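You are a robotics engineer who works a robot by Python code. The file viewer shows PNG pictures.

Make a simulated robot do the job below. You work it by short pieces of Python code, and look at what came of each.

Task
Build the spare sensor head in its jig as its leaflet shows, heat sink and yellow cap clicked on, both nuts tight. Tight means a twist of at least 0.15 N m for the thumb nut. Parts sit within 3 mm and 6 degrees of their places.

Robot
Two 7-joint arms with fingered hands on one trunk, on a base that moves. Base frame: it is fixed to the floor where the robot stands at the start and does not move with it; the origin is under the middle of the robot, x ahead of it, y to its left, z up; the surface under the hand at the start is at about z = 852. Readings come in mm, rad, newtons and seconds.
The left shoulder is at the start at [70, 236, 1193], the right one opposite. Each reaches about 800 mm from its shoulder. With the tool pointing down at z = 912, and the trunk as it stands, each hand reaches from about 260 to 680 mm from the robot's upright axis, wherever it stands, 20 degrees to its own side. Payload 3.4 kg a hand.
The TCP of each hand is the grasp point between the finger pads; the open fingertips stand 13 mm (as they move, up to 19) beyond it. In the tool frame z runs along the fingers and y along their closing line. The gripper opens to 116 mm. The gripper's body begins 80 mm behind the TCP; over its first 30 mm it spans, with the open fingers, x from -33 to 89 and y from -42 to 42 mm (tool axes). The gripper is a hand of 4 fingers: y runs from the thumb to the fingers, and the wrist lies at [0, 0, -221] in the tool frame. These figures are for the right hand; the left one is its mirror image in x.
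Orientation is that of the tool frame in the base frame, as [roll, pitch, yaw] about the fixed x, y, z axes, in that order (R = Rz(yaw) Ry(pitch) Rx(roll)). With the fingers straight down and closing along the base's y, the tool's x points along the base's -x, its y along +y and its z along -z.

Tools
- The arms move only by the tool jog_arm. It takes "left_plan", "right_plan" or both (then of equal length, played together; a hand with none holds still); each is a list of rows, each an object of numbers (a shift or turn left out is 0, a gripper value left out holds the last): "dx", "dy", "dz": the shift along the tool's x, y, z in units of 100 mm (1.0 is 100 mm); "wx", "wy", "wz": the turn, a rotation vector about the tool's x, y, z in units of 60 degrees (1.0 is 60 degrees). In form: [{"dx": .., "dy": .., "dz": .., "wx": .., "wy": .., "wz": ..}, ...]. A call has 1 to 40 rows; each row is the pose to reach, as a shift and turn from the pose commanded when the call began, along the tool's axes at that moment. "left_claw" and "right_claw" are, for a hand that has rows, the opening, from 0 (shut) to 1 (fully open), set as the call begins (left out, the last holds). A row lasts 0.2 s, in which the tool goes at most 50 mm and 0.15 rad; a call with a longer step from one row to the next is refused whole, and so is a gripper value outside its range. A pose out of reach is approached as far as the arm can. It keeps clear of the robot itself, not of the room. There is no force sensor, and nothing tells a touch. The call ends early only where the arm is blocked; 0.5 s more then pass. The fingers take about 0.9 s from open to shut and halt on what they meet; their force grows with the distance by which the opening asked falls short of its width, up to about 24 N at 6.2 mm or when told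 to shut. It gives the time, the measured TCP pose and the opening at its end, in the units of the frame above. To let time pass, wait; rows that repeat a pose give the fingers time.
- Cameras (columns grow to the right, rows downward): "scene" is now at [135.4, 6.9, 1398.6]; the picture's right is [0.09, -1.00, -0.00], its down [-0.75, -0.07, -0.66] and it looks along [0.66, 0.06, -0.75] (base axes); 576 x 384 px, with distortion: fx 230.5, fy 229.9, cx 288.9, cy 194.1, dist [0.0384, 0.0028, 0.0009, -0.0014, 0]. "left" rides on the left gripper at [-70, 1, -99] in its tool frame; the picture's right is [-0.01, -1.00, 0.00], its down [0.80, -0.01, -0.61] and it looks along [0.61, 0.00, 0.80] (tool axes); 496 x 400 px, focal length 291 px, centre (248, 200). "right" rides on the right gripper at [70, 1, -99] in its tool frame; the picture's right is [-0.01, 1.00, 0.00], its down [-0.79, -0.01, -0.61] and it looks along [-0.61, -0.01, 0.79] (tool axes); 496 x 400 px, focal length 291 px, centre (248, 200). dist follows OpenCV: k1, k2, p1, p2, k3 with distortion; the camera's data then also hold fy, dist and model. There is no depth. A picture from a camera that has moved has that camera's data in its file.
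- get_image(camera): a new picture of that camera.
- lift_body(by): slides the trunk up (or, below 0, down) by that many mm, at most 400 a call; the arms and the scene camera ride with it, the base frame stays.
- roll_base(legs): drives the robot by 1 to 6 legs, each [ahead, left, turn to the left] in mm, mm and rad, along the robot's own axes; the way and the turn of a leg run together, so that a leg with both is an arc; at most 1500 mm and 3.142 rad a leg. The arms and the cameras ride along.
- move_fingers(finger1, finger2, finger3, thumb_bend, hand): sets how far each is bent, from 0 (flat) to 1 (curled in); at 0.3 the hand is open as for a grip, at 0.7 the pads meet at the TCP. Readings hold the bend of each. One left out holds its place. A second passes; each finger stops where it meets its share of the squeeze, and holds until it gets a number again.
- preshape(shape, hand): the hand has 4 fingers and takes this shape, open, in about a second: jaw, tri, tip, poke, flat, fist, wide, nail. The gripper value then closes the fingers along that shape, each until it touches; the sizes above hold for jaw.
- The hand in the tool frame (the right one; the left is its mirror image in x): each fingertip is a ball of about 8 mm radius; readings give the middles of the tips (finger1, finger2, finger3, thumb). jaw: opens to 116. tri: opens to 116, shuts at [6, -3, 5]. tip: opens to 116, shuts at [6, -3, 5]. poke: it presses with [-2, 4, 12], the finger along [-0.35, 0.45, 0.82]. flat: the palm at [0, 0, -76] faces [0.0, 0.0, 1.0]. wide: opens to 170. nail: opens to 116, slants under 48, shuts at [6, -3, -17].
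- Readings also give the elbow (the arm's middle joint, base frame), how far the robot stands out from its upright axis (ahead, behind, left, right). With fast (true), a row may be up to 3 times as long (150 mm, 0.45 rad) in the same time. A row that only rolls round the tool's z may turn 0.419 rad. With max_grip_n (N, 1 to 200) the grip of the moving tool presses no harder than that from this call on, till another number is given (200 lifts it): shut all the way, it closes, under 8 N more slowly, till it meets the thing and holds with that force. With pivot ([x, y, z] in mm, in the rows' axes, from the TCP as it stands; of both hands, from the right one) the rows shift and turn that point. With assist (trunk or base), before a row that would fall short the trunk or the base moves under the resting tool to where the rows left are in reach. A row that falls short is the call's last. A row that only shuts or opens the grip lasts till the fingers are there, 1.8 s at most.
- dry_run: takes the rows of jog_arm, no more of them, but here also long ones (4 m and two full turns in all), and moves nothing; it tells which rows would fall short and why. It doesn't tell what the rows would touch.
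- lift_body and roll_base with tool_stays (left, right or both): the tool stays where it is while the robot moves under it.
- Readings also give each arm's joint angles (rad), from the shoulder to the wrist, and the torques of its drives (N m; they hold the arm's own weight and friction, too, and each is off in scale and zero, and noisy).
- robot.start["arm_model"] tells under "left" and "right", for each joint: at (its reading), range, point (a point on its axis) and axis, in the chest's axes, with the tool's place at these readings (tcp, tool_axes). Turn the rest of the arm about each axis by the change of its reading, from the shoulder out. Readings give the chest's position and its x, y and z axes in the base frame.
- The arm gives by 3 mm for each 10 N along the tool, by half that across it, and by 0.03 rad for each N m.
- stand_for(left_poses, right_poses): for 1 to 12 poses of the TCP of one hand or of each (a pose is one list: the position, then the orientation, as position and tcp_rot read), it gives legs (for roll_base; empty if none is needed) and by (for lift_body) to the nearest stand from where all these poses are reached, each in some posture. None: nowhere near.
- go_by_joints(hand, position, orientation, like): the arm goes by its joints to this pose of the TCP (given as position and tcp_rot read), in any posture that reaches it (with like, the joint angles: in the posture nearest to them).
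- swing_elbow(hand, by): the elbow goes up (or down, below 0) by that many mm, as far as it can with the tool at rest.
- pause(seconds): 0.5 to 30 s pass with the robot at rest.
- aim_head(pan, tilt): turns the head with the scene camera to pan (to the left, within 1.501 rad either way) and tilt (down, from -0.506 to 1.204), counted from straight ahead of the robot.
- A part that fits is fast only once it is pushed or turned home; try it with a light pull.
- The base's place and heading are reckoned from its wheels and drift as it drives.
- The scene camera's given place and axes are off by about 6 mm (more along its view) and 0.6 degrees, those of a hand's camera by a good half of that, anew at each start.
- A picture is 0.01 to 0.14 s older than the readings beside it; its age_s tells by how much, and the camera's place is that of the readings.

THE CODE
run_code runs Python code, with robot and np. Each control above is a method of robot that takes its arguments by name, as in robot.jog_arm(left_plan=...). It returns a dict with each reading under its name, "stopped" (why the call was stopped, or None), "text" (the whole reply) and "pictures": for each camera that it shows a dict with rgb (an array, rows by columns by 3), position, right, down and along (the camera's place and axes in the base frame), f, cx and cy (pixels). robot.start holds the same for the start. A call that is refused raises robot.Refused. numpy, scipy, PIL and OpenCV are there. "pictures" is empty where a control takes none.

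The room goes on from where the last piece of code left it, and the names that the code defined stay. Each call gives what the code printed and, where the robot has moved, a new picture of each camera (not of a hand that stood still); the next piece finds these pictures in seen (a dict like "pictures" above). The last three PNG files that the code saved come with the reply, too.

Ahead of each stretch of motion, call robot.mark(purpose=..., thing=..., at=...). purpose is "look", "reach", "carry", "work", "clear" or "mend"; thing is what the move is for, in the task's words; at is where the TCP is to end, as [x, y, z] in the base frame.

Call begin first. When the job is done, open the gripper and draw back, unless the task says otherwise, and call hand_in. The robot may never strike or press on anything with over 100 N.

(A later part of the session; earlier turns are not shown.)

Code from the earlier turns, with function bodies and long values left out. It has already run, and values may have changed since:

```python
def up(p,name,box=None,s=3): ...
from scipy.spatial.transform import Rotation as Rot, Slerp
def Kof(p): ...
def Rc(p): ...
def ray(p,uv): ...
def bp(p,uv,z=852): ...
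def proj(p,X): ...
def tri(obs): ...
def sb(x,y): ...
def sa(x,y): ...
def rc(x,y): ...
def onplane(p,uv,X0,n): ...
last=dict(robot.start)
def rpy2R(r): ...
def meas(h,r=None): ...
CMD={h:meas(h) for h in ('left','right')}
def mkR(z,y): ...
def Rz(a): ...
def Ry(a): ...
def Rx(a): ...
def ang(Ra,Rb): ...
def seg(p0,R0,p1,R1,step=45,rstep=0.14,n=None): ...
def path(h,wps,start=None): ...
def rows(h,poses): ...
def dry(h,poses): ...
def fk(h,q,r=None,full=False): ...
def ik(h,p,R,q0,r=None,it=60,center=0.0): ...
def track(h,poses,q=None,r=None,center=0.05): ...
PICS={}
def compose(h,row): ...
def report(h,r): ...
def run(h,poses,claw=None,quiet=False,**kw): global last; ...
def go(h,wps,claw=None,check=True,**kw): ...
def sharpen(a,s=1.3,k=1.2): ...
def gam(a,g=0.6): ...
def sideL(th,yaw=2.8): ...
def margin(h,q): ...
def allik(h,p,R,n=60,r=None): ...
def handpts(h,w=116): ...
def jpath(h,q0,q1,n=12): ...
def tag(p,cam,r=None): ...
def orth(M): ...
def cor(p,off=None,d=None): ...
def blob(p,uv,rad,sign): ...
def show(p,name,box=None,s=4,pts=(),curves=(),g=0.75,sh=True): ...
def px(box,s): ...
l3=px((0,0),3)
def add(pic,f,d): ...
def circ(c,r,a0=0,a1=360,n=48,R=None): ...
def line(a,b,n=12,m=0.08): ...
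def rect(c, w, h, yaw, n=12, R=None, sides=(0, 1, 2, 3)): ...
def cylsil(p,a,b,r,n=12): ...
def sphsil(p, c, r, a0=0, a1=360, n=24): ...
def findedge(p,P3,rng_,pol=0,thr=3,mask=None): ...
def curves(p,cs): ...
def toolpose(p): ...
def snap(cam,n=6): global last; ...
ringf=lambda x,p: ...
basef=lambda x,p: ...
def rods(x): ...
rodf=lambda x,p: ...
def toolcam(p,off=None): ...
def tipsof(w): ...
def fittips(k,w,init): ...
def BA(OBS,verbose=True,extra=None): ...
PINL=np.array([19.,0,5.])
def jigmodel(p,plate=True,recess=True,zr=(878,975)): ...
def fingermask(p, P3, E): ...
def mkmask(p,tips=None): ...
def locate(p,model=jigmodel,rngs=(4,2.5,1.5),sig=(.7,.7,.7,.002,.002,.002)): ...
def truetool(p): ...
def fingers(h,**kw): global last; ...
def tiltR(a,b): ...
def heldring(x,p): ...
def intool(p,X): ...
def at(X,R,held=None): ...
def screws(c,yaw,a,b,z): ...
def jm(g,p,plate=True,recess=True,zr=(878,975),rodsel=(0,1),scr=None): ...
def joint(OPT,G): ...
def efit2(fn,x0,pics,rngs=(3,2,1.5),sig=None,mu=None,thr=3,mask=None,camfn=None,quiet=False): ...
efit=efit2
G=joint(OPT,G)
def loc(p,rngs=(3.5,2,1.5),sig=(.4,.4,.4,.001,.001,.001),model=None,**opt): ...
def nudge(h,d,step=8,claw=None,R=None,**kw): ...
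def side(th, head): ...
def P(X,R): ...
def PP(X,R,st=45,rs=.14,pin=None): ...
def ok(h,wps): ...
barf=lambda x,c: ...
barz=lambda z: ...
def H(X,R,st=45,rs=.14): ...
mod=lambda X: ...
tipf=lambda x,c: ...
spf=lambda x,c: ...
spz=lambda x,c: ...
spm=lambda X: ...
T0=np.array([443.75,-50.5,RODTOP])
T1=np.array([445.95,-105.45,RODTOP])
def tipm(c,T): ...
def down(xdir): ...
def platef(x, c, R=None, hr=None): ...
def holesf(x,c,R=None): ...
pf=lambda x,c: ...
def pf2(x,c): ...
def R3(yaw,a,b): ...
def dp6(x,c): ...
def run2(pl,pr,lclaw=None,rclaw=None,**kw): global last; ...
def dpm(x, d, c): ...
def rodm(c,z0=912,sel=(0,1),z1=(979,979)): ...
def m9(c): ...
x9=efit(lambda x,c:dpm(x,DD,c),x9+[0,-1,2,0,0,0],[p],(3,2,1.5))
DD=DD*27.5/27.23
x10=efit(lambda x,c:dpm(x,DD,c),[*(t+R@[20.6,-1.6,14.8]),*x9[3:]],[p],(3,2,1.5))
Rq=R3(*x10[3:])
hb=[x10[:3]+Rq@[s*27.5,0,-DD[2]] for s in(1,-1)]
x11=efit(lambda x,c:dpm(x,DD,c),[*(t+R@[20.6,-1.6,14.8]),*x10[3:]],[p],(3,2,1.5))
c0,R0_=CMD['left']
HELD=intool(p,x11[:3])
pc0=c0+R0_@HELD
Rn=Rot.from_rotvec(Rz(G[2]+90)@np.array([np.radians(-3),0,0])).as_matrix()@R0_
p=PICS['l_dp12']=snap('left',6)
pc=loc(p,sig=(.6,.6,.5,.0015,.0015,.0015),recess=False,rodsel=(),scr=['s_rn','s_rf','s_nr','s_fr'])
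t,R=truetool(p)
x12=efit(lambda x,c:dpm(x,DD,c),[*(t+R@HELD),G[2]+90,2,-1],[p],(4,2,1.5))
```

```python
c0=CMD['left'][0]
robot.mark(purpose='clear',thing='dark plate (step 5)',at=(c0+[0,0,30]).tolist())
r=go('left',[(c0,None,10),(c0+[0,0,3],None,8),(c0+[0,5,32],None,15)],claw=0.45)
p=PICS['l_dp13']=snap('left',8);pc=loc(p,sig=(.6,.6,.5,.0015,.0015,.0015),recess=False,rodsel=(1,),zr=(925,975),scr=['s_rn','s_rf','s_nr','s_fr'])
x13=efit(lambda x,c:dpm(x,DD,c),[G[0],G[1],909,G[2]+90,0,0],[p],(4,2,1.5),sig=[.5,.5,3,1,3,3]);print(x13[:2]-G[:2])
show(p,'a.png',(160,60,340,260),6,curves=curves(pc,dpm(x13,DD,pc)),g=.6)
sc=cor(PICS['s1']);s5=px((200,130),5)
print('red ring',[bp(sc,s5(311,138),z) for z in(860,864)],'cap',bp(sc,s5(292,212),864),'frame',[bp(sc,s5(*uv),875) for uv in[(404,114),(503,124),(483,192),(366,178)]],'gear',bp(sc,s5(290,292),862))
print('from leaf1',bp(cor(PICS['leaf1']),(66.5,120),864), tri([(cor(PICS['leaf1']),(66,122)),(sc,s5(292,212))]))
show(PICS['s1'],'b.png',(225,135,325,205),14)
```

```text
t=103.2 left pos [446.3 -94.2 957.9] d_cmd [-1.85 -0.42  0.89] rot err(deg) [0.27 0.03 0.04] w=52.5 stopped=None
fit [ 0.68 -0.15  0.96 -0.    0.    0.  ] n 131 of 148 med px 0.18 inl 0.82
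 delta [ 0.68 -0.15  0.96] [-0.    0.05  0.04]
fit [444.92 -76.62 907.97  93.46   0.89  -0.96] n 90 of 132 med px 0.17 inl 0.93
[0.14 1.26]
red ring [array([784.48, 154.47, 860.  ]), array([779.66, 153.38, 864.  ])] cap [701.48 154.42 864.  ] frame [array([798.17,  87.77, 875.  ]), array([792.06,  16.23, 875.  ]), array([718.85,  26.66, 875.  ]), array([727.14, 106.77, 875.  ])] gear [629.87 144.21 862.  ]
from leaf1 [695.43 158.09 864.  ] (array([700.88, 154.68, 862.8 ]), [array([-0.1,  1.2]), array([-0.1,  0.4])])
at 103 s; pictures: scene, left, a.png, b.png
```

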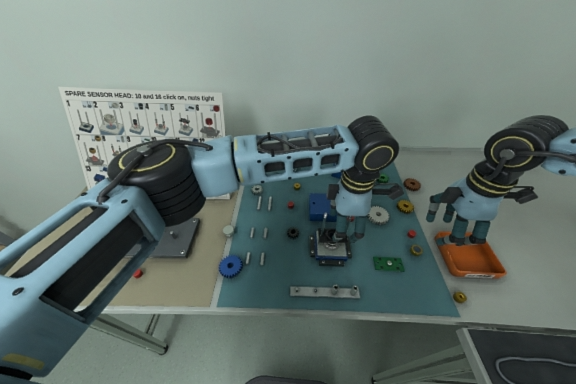

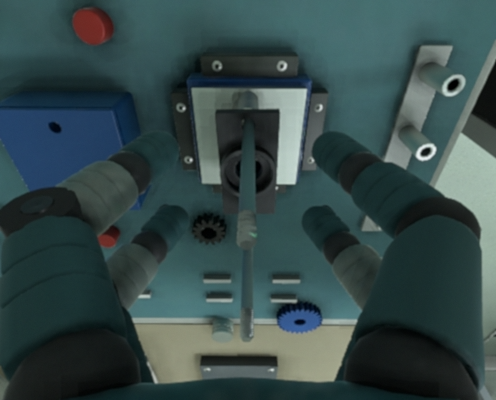

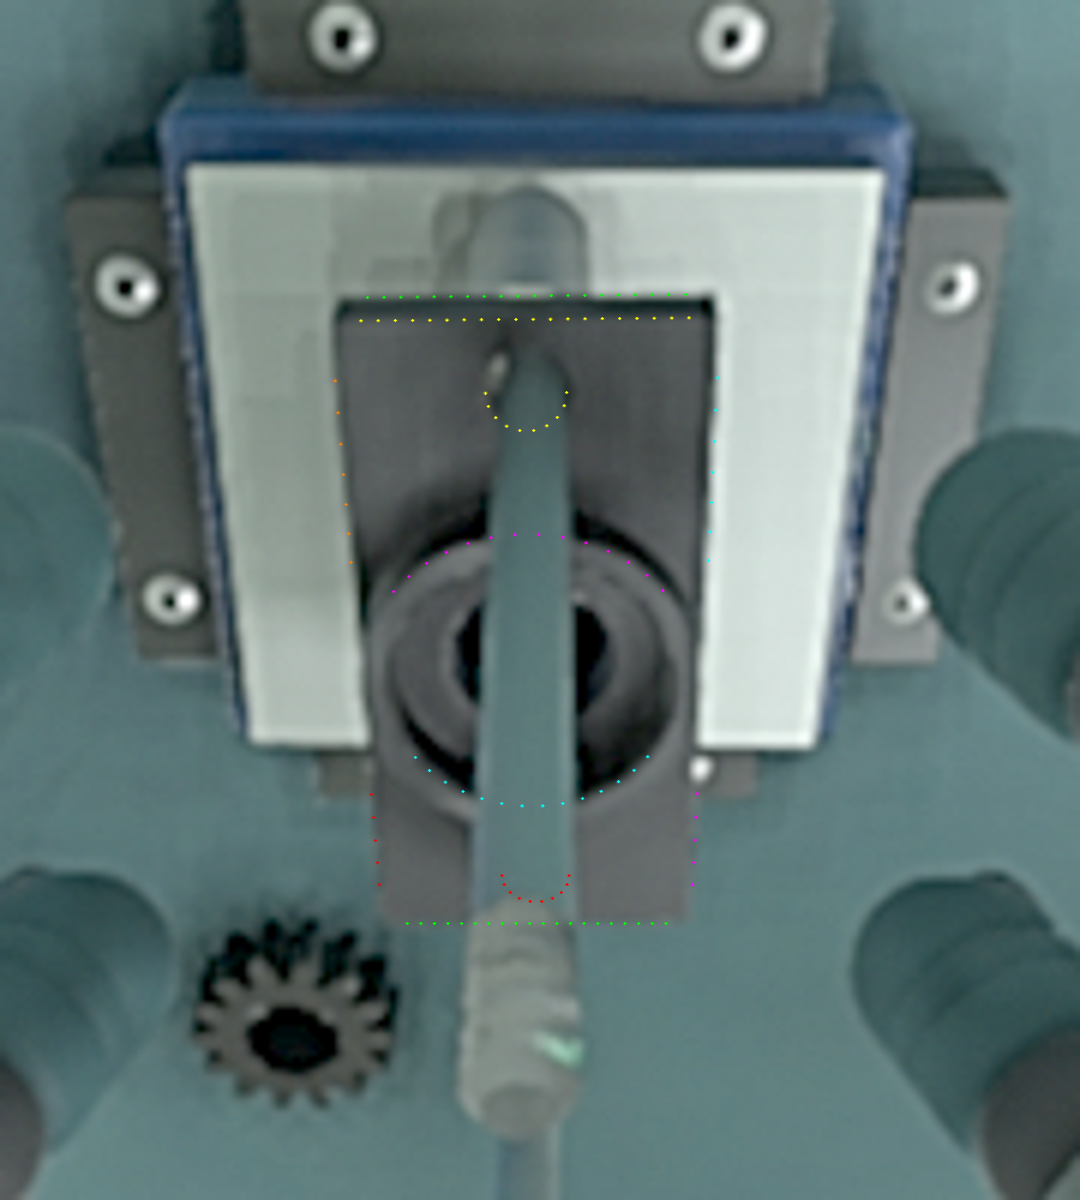

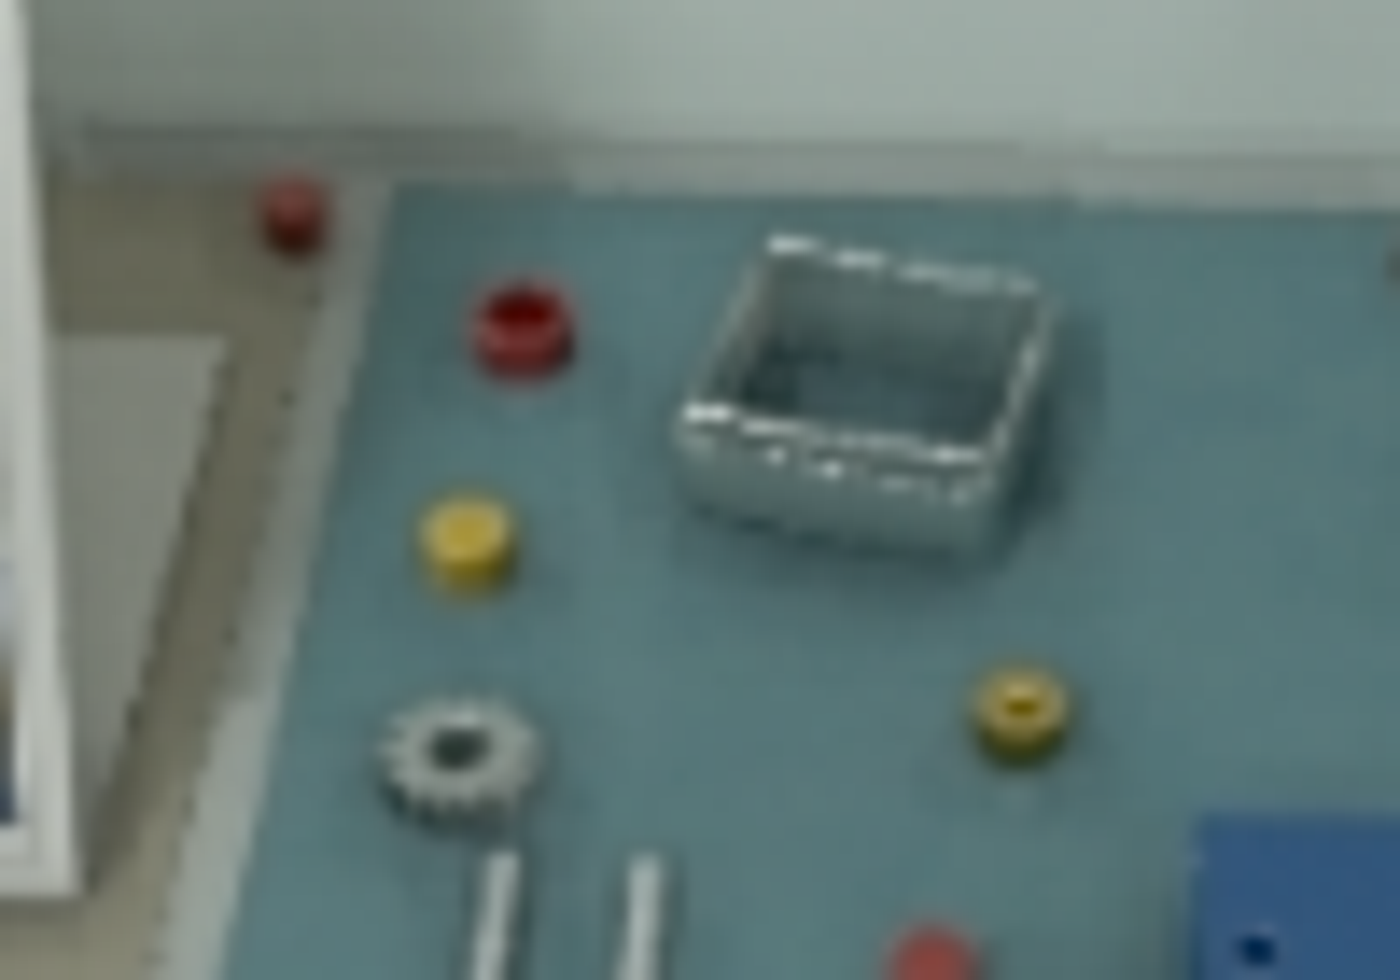

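```python
PL=x13.copy()
def onx(p,uv,x):
    q=toolcam(p);v=ray(q,uv);o=q['position'];return o+v*(x-o[0])/v[0]
for k,uvs in[('l_bar4',[(130,280),(355,282),(176,238),(314,239)]),('l_ring5',[(127,280),(361,283),(171,238),(318,238)]),('l_sp3',[(138,279),(349,277),(196,240),(292,239)]),('l_dp13',[(150,243),(336,245)])]:
    print(k,PICS[k]['tips'][1],[onx(PICS[k],uv,19) for uv in uvs])
print('upper',[onx(PICS['l_bar2'],uv,-19) for uv in[(46,208),(430,218),(138,170),(352,167)]])
show(PICS['l_bar4'],'a.png',(90,190,400,390),5,g=.5)
RR=np.array([779,154,863.])
c0=CMD['left'][0]
for th in(45,50,55):
    Rf=side(th,0)
    head=[(c0+[0,70,45],None,60),P([560,110,990],side(25,-40)),P(RR+[-20,0,65],Rf)]
    print(th,ok('left',head),'|',dry('left',path('left',head+[P(RR,Rf)])).split('\n')[0])
```

```text
l_bar4 [19.6 19.5  8.4] [array([ 19.  ,  44.06, -28.06]), array([ 19.  , -42.29, -29.12]), array([19.  , 30.78, -5.3 ]), array([ 19.  , -30.84,  -5.98])]
l_ring5 [19.5 24.7  7.9] [array([ 19.  ,  45.21, -28.05]), array([ 19.  , -44.45, -29.58]), array([19.  , 33.02, -5.3 ]), array([ 19.  , -32.75,  -5.35])]
l_sp3 [19.7 11.9  6.2] [array([ 19.  ,  41.13, -27.59]), array([ 19.  , -40.65, -26.77]), array([19.  , 21.68, -6.56]), array([ 19.  , -21.02,  -5.97])]
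l_dp13 [19.2 33.7  5.2] [array([19.  , 41.57, -8.38]), array([ 19.  , -39.77,  -9.66])]
upper [array([-19.  ,  58.76, -31.14]), array([-19.  , -53.24, -35.7 ]), array([-19.  ,  37.91,  -9.56]), array([-19.  , -39.06,  -7.39])]
45 OK | left hand would fall short: row 8 (row 8: the arm is stretched; short by 11.0 mm and 0.0 rad; the last pose is in reach with the trunk moved by -50.0 mm; with assist the robot looks for a place from which the rows are in reach)
50 OK | every row is in reach
55 OK | every row is in reach
at 103 s; pictures: scene, a.png
```

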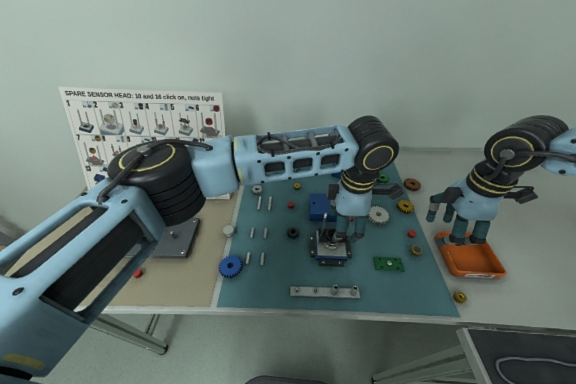

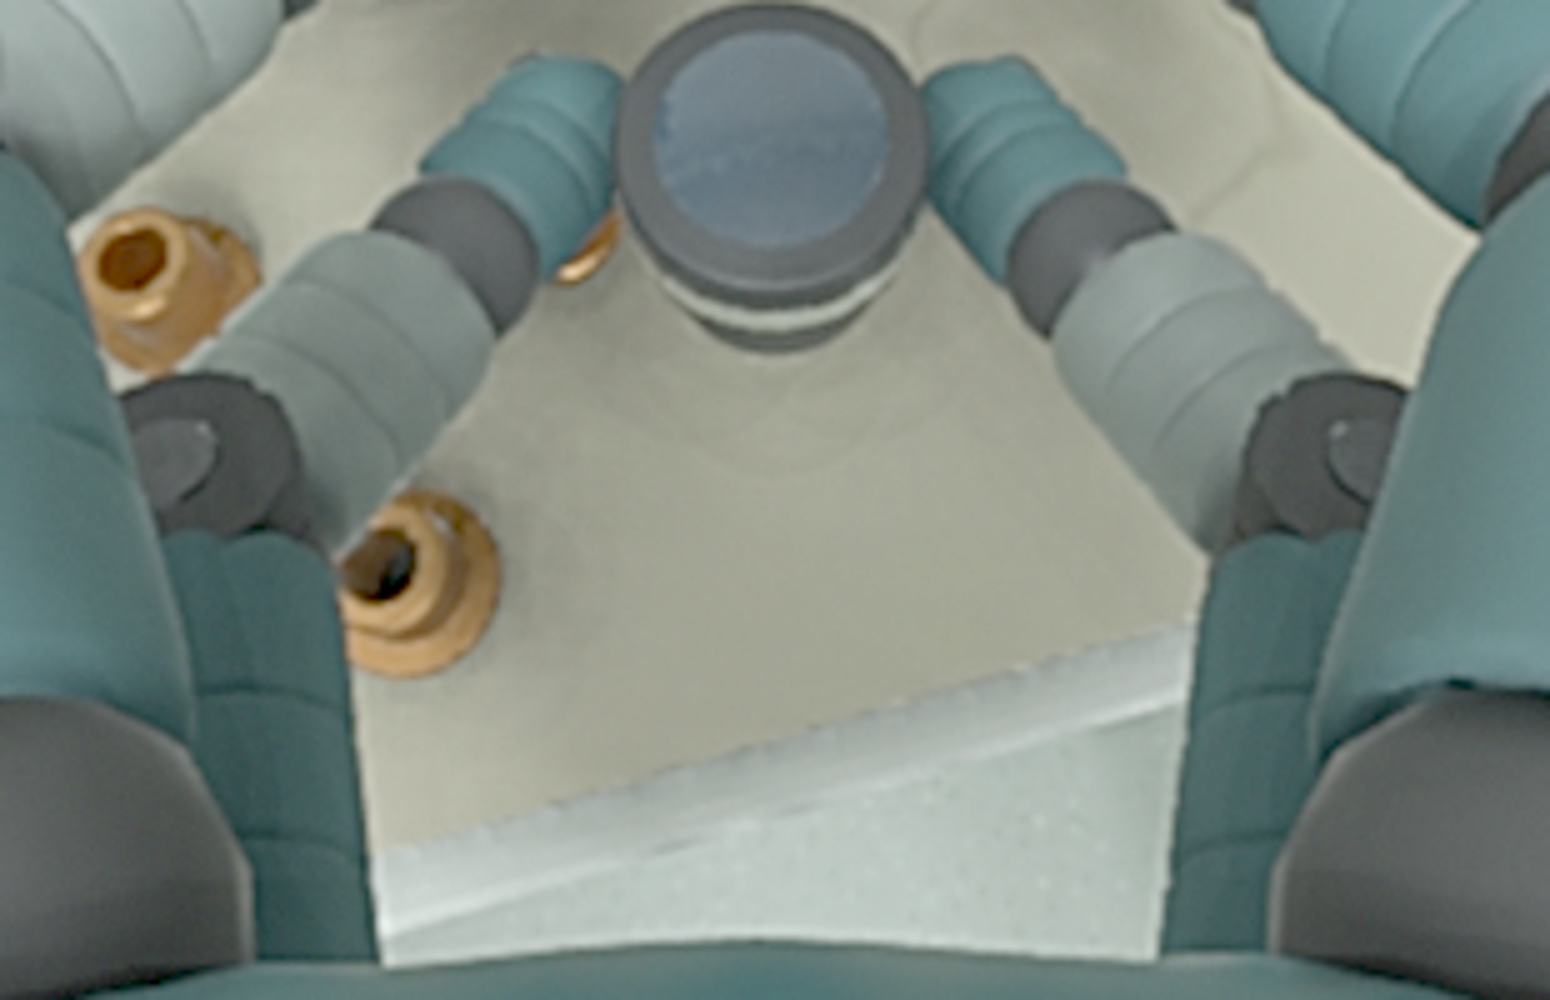

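```python
lf=cor(PICS['leaf1'])
e1=tri([(lf,(93,3)),(sc,(229.6,198.3))]);print('leaflet bottom right',e1)
n0=np.cross(ray(lf,(93,3)),ray(lf,(85,120)))
e2=onplane(sc,(222.5,93),lf['position'],n0);print('top right',e2, onplane(sc,(226,146),lf['position'],n0))
print('stand plate',bp(sc,px((225,135),14)(228,338),854))
Rf=side(50,-5);c0=CMD['left'][0]
wps=[(c0+[-2,35,28],None,30),(c0+[0,85,45],None,35),PP([560,90,985],side(25,-40)),PP(RR+[-25,-5,62],Rf)]
ps=path('left',wps);q=np.array(last['left_joint angles'])
for p_,R_ in ps[2::2]:
    q,_,_=ik('left',p_,R_,q,it=20,center=.05);pts=fk('left',q,None,True)[2];Hh=handpts('left',44)@R_.T+p_
    print(p_,'elbow',pts[3],'wrist',pts[5],'max y',Hh[:-1,1].max().round(),'min z',Hh[:,2].min().round())
print(ok('left',wps))
```

```text
leaflet bottom right (array([584.96, 223.49, 856.82]), [array([-0.,  0.]), array([-0.,  0.])])
top right [ 733.73  227.98 1113.11] [663.88 226.26 994.21]
stand plate [777.24 230.31 854.  ]
Traceback (most recent call last):
  File "code4", line 19, in ik
    pc,Rc_,pts,axs=fk(h,q,r,True)
                   ~~^^^^^^^^^^^^
  File "code4", line 11, in fk
    Ri=rodm(a,q[i]-m['at'][i]);t=t+R@(c-Ri@c);R=R@Ri
  File "code58", line 16, in rodm
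    T=(T0,T1)[i];o+=[(k,0) for k in cylsil(c,[T[0],T[1],z0],[T[0],T[1],z1[i]],G[7],16)]
                                    ~~~~~~^^^^^^^^^^^^^^^^^^^^^^^^^^^^^^^^^^^^^^^^^^^^
  File "code14", line 13, in cylsil
    a=np.array(a,float);b=np.array(b,float);ax=(b-a)/np.linalg.norm(b-a);v=np.array(p['position'])-a;v-=ax*(v@ax);d=np.linalg.norm(v);v/=d;s=np.cross(ax,v)
                                                                                    ~^^^^^^^^^^^^
IndexError: only integers, slices (`:`), ellipsis (`...`), numpy.newaxis (`None`) and integer or boolean arrays are valid indices
at 103 s; pictures: none, as the robot has not moved
```

```python
rodsil=rodm
def rodm(a,t):
    K=np.array([[0,-a[2],a[1]],[a[2],0,-a[0]],[-a[1],a[0],0]]);return np.eye(3)+np.sin(t)*K+(1-np.cos(t))*K@K
E0,E1=np.array([583,223.5,853.]),np.array([734,228,1113.])
def dseg(X,a,b):
    X=np.atleast_2d(X);s=np.clip((X-a)@(b-a)/((b-a)@(b-a)),0,1);return np.linalg.norm(X-a-s[:,None]*(b-a),axis=1)
def leafdist(X):  # distance to the leaflet (half plane left of its right edge)
    X=np.atleast_2d(X).copy();X[:,1]=np.minimum(X[:,1],225);return dseg(X,E0,E1)
def handskel(h,w):
    s=1 if h=='right' else -1;y=w/2+8;o=[]
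    for x in(-19,19):
        for sy in(-1,1):
            a,b,c=np.array([x,sy*y,5.]),np.array([x,sy*(y*.55+32),-37.]),np.array([x,sy*28,-78.])
            o+=[(*k,10.) for k in np.linspace(a,b,4)]+[(*k,12.) for k in np.linspace(b,c,4)]
            o+=[(x*1.1,sy*30,z,12.) for z in(-90,-110)]
    o+=[(0,0,z,40.) for z in(-130,-160,-190)]+[(0,0,-221,62.)]+[(s*72,0,-105,20.)]
    return np.array(o)
def clearance(h,poses,w,every=2):
    q=np.array(last[h+'_joint angles']);sk=handskel(h,w)
    for i,(p_,R_) in enumerate(poses):
        q,_,_=ik(h,p_,R_,q,it=15,center=.05)
        if i%every and i<len(poses)-1: continue
        pts=fk(h,q,None,True)[2];Hh=sk[:,:3]@R_.T+p_
        print(p_,'elbow',pts[3].round(),'hand-leaf',(leafdist(Hh)-sk[:,3]).min().round(),'forearm-leaf',(leafdist(np.linspace(pts[3],pts[5],8))-50).min().round(),'minz',(Hh[:,2]-sk[:,3]).min().round())
ps=path('left',wps+[PP(RR,Rf)]);clearance('left',ps,40)
print(ok('left',wps+[PP(RR,Rf)]))
```

```text
[447.15 -76.28 971.01] elbow [ 345.  210. 1185.] hand-leaf 308.0 forearm-leaf 312.0 minz 956.0
[447.15 -33.78 993.51] elbow [ 345.  253. 1209.] hand-leaf 278.0 forearm-leaf 312.0 minz 978.0
[ 465.79    3.94 1001.37] elbow [ 338.  296. 1216.] hand-leaf 238.0 forearm-leaf 298.0 minz 984.0
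[ 501.05   29.39 1000.1 ] elbow [ 329.  330. 1208.] hand-leaf 193.0 forearm-leaf 270.0 minz 980.0
[536.31  54.84 998.83] elbow [ 318.  357. 1198.] hand-leaf 152.0 forearm-leaf 238.0 minz 977.0
[571.57  80.29 997.56] elbow [ 307.  376. 1188.] hand-leaf 114.0 forearm-leaf 210.0 minz 975.0
[635.17 102.95 979.3 ] elbow [ 309.  370. 1172.] hand-leaf 63.0 forearm-leaf 168.0 minz 954.0
[698.76 125.61 961.03] elbow [ 317.  350. 1151.] hand-leaf 35.0 forearm-leaf 123.0 minz 934.0
[762.35 148.27 942.77] elbow [ 327.  306. 1125.] hand-leaf 27.0 forearm-leaf 75.0 minz 915.0
[787.35 153.27 880.77] elbow [ 332.  228. 1108.] hand-leaf 17.0 forearm-leaf 30.0 minz 853.0
OK
at 103 s; pictures: scene
```

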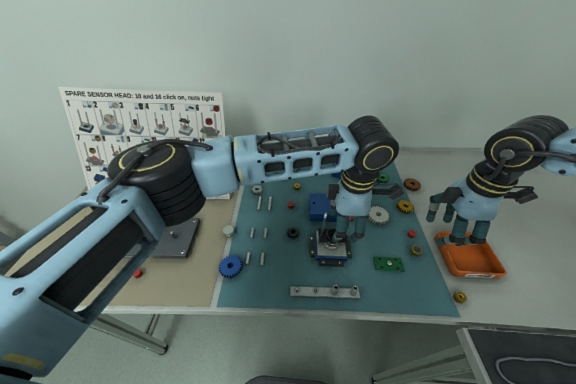

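```python
robot.mark(purpose='reach',thing='red ring (step 6)',at=(RR-Rf@PINL).tolist())
r=go('left',wps,claw=0.34)
print(r['left_joint angles'],r['left_elbow'])
p=PICS['l_rr1']=snap('left',8);pc=cor(p);PICS['s4']=snap('scene',6)
show(p,'a.png',None,3,g=.6)
```

```text
t=107.5 left pos [762.2 148.8 943.9] d_cmd [-0.15  0.53  1.13] rot err(deg) [ 0.05 -0.08 -0.24] w=39.5 stopped=None
[1.274, 0.386, -1.377, 1.002, 0.728, -0.766, 2.346] [324.8, 315.3, 1121.5]
at 107 s; pictures: scene, left, a.png
```

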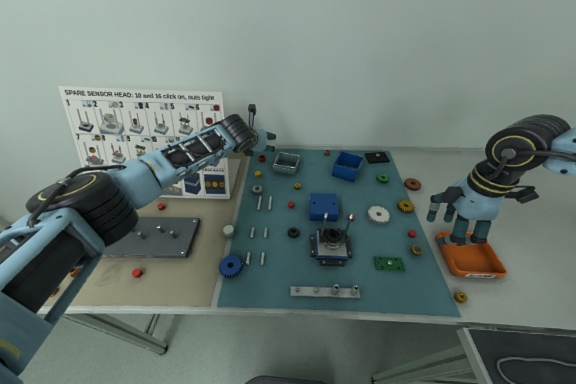

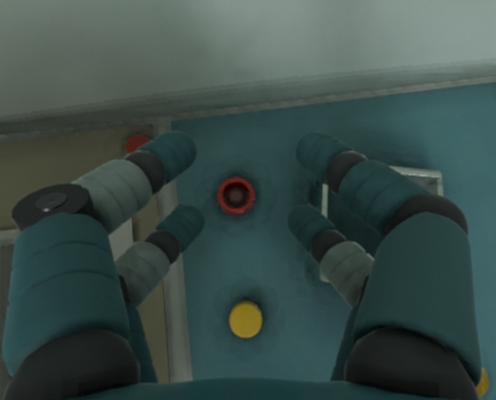

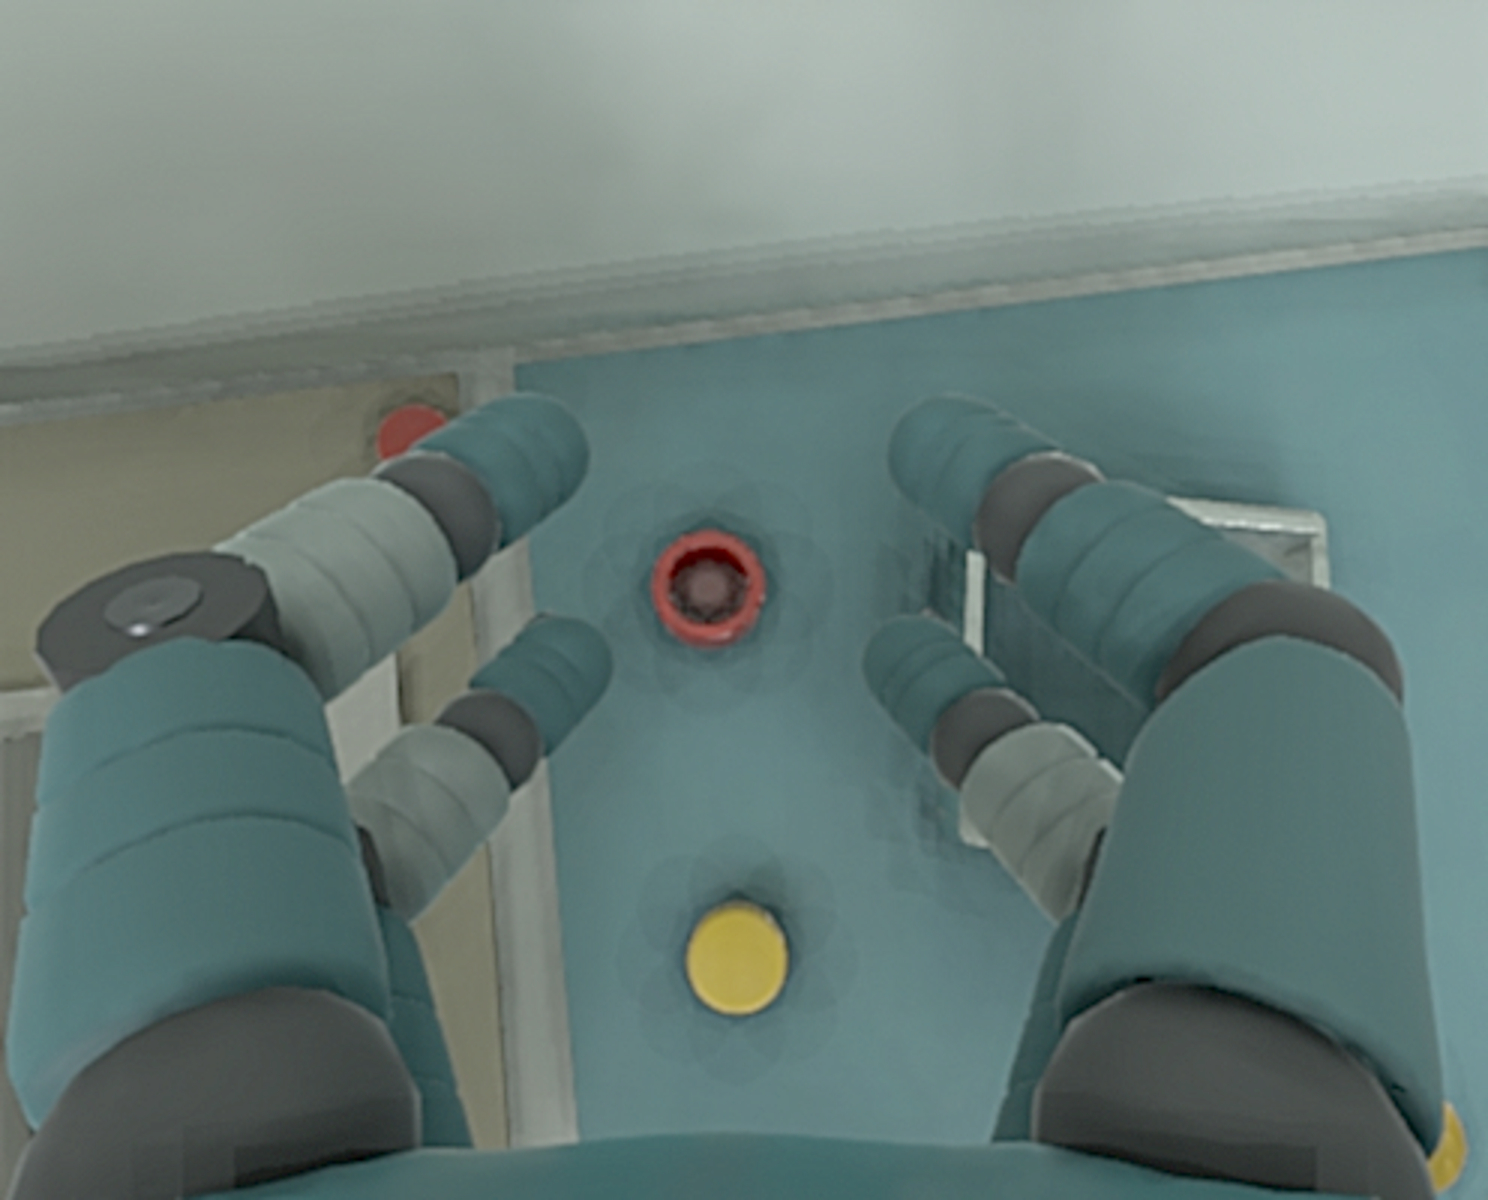

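```python
f14=px((225,135),14)
print('mat corner',bp(pc,l3(514,363),853),bp(sc,f14(393,184),853))
print('cap',tri([(pc,l3(738,959)),(lf,(66,116.5))]),tri([(pc,l3(738,959)),(sc,f14(468,532))]))
print('ring',tri([(pc,l3(709,586)),(sc,f14(522,315))]))
print('frame near-left',tri([(pc,l3(962,842)),(sc,f14(675,425))]),'far-right',tri([(pc,l3(1325,514)),(sc,f14(1055,285))]))
show(lf,'b.png',(0,90,110,200),9,g=.6)
rrf=lambda x,c:[(circ(x[:3],x[3],-100,100,24),(1,-.6,-.6)),(circ(x[:3],x[4],n=32),-1)]
for z in(866,869):
    X=bp(pc,l3(709,586),z);x=efit(lambda x,c:rrf([x[0],x[1],z,x[2],x[3]],c),[X[0],X[1],13,10],[p])
show(p,'a.png',(205,165,345,295),8,g=.6)
```

```text
mat corner [850.75 200.97 853.  ] [846.23 199.59 853.  ]
cap (array([698.41, 154.66, 855.62]), [array([1.6, 1. ]), array([1.3, 0.5])]) (array([700.36, 154.92, 862.2 ]), [array([ 0.9, -0.3]), array([-0.2,  0. ])])
ring (array([784.  , 154.42, 860.77]), [array([ 0.5, -0.2]), array([-0.1,  0. ])])
frame near-left (array([721.52, 106.86, 880.49]), [array([ 1.8, -0.8]), array([-0.3,  0.1])]) far-right (array([783.19,  17.  , 879.37]), [array([ 0.2, -0.2]), array([-0.,  0.])])
fit [782.72 154.87  13.08   9.48] n 56 of 56 med px 0.12 inl 0.96
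fit [781.98 154.82  12.89   9.34] n 56 of 56 med px 0.12 inl 0.96
at 107 s; pictures: b.png, a.png
```

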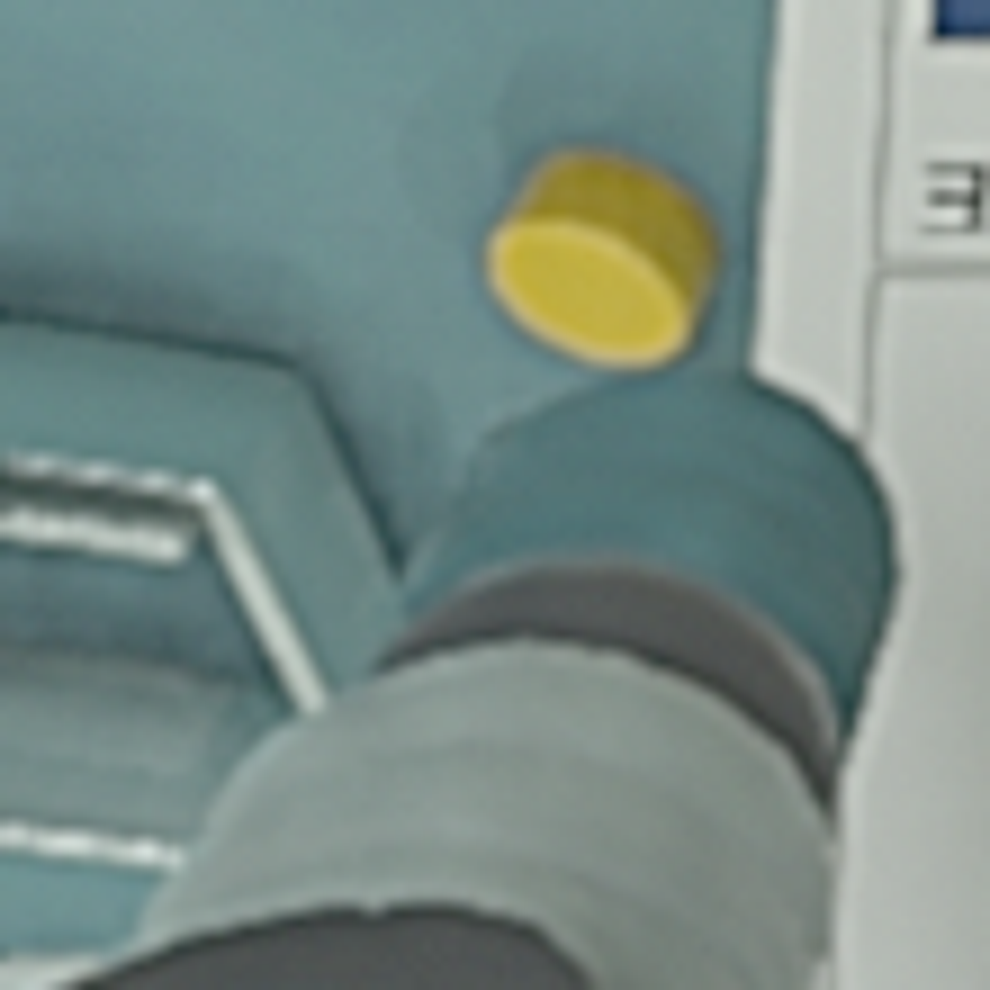

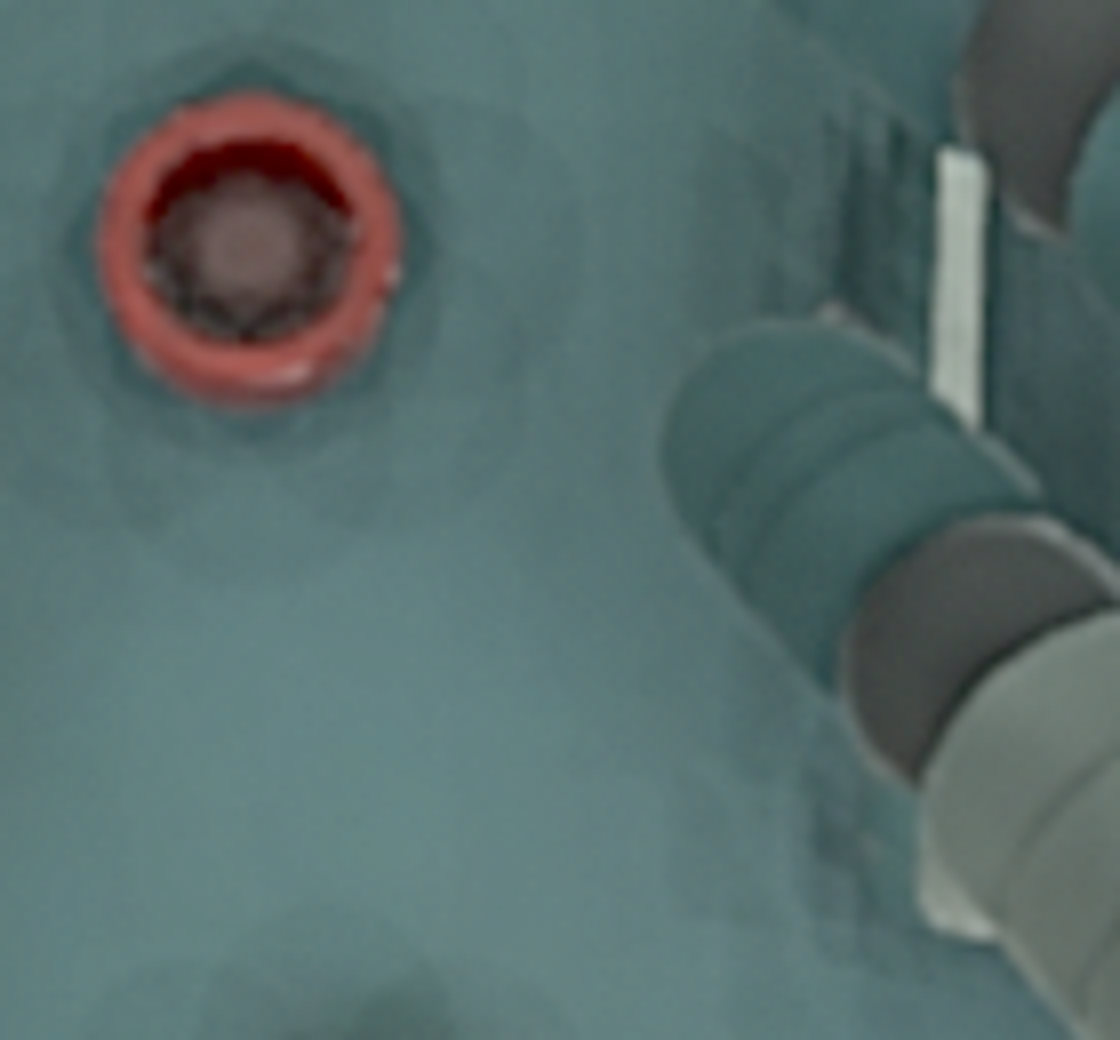

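```python
print('knuckle w39.5',onx(p,l3(152,603),-29.5),'w43',onx(PICS['l_bar2'],(46,208),-29.5),'w63',onx(PICS['l_ring1'],l3(82,622),-29.5),'closed23',onx(PICS['l_bar4'],px((90,190),5)(160,455),8.5))
W0,W1=bp(pc,px((205,165),8)(920,920),883),bp(pc,px((205,165),8)(940,150),883);print(W0,W1)
print('cap',tri([(pc,l3(738,959)),(lf,px((0,90),9)(590,292))]))
RR=np.array([782.7,154.9,863.])
for th,hd in[(50,-5),(50,-12),(50,-16),(47,-12),(47,-16)]:
    R_=side(th,hd);p_=RR-R_@PINL
    a=np.radians(np.arange(0,360,15));kn=np.vstack([np.c_[np.full(24,x_),-46+11*np.cos(a),-36+11*np.sin(a)] for x_ in(8.5,19,29.5)])@R_.T+p_
    nw=np.cross([0,0,1],(W1-W0)/np.linalg.norm(W1-W0));lat=(kn-W0)@nw
    print(th,hd,'frame clearance',np.maximum(lat,kn[:,2]-884).min().round(1),end=' ');clearance('left',[(p_,R_)],36);print('   ',ok('left',[(p_,R_)]))
```

```text
knuckle w39.5 [-29.5   47.85 -41.22] w43 [-29.5   47.26 -44.18] w63 [-29.5   52.1  -43.74] closed23 [  8.5   41.79 -36.28]
[721.75 108.93 883.  ] [780.92  98.51 883.  ]
cap (array([699.85, 154.91, 862.46]), [array([1. , 0.6]), array([0.8, 0.3])])
50 -5 frame clearance -3.7 [791.05 154.17 880.77] elbow [ 332.  204. 1112.] hand-leaf 15.0 forearm-leaf 27.0 minz 853.0
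    OK
50 -12 frame clearance 0.2 [790.9  153.16 880.77] elbow [ 333.  210. 1113.] hand-leaf -0.0 forearm-leaf 13.0 minz 853.0
    OK
50 -16 frame clearance 3.2 [790.76 152.59 880.77] elbow [ 333.  219. 1111.] hand-leaf -8.0 forearm-leaf 6.0 minz 853.0
    OK
47 -12 frame clearance 0.2 [791.8  152.97 880.31] elbow [ 333.  192. 1119.] hand-leaf -2.0 forearm-leaf 16.0 minz 853.0
    left hand would fall short: row 2 (row 2: the arm is stretched; short by 7.0 mm and 0.017 rad; the last pose i
47 -16 frame clearance 3.1 [791.64 152.34 880.31] elbow [ 334.  215. 1114.] hand-leaf -10.0 forearm-leaf 8.0 minz 853.0
    left hand would fall short: row 2 (row 2: the arm is stretched; short by 9.0 mm and 0.017 rad; the last pose i
at 107 s; pictures: scene
```

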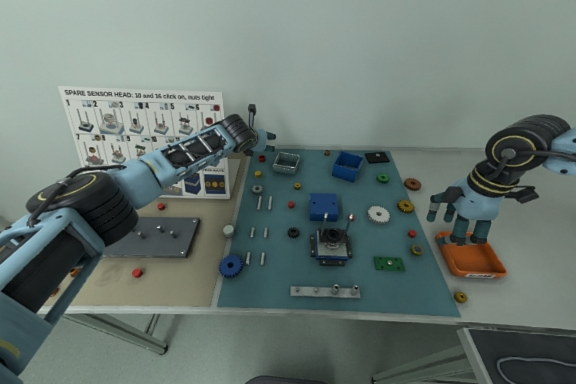

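```python
def handskel(h,w):
    s=1 if h=='right' else -1;y=w/2+8;o=[]
    for x in(-19,19):
        for sy in(-1,1):
            a,b,c=np.array([x,sy*y,5.]),np.array([x,sy*max(y*.4+36.5,y-3),-42.]),np.array([x,sy*28,-78.])
            o+=[(*k,10.) for k in np.linspace(a,b,4)]+[(*k,12.) for k in np.linspace(b,c,4)]
            o+=[(x*1.1,sy*30,z,12.) for z in(-90,-110)]
    o+=[(0,0,z,32.) for z in(-130,-160)]+[(0,0,-190,38.),(0,0,-221,52.)]+[(s*72,0,-105,20.)]
    return np.array(o)
Rf=side(50,-12);fw=Rz(-12)@np.array([1.,0,0])
clearance('left',path('left',[PP(RR+[0,0,22],Rf,25),PP(RR,Rf)]),35,1)
r=go('left',[PP(RR-fw*.8+[0,0,22],Rf,22)],claw=0.30)
p=PICS['l_rr2']=snap('left',8);pc=cor(p);PICS['s5']=snap('scene',6)
x=efit(rrf,[782.7,154.9,866,13.08,9.5],[p,PICS['l_rr1']],sig=[3,3,3,1,1])
print(intool(p,x[:3]),r['left_bend'],r['left_joint angles'])
print('wall in tool',intool(p,W0),intool(p,W1))
show(p,'a.png',None,3,g=.6,curves=curves(pc,rrf(x,pc)+[line(W0,W1)]))
show(PICS['s5'],'b.png',(190,95,320,205),10)
```

```text
[776.63 150.71 922.77] elbow [ 330.  288. 1117.] hand-leaf 28.0 forearm-leaf 48.0 minz 895.0
[790.9  153.16 902.77] elbow [ 335.  250. 1114.] hand-leaf 14.0 forearm-leaf 21.0 minz 875.0
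[790.9  153.16 880.77] elbow [ 333.  209. 1114.] hand-leaf 8.0 forearm-leaf 13.0 minz 853.0
t=108.6 left pos [791.7 152.5 904.8] d_cmd [ 1.58 -0.82  2.03] rot err(deg) [ 0.02 -0.02 -0.1 ] w=32.8 stopped=None
fit [778.83 154.51 881.71  11.95   8.7 ] n 111 of 112 med px 0.2 inl 0.89
[23.96 -0.77  5.22] [0.58, 0.58, 0.58, 0.59] [1.244, 0.182, -1.312, 0.518, 1.065, -0.52, 1.796]
wall in tool [ 52.62 -57.29 -31.16] [ 14.04 -55.09  14.86]
at 109 s; pictures: scene, left, a.png, b.png
```

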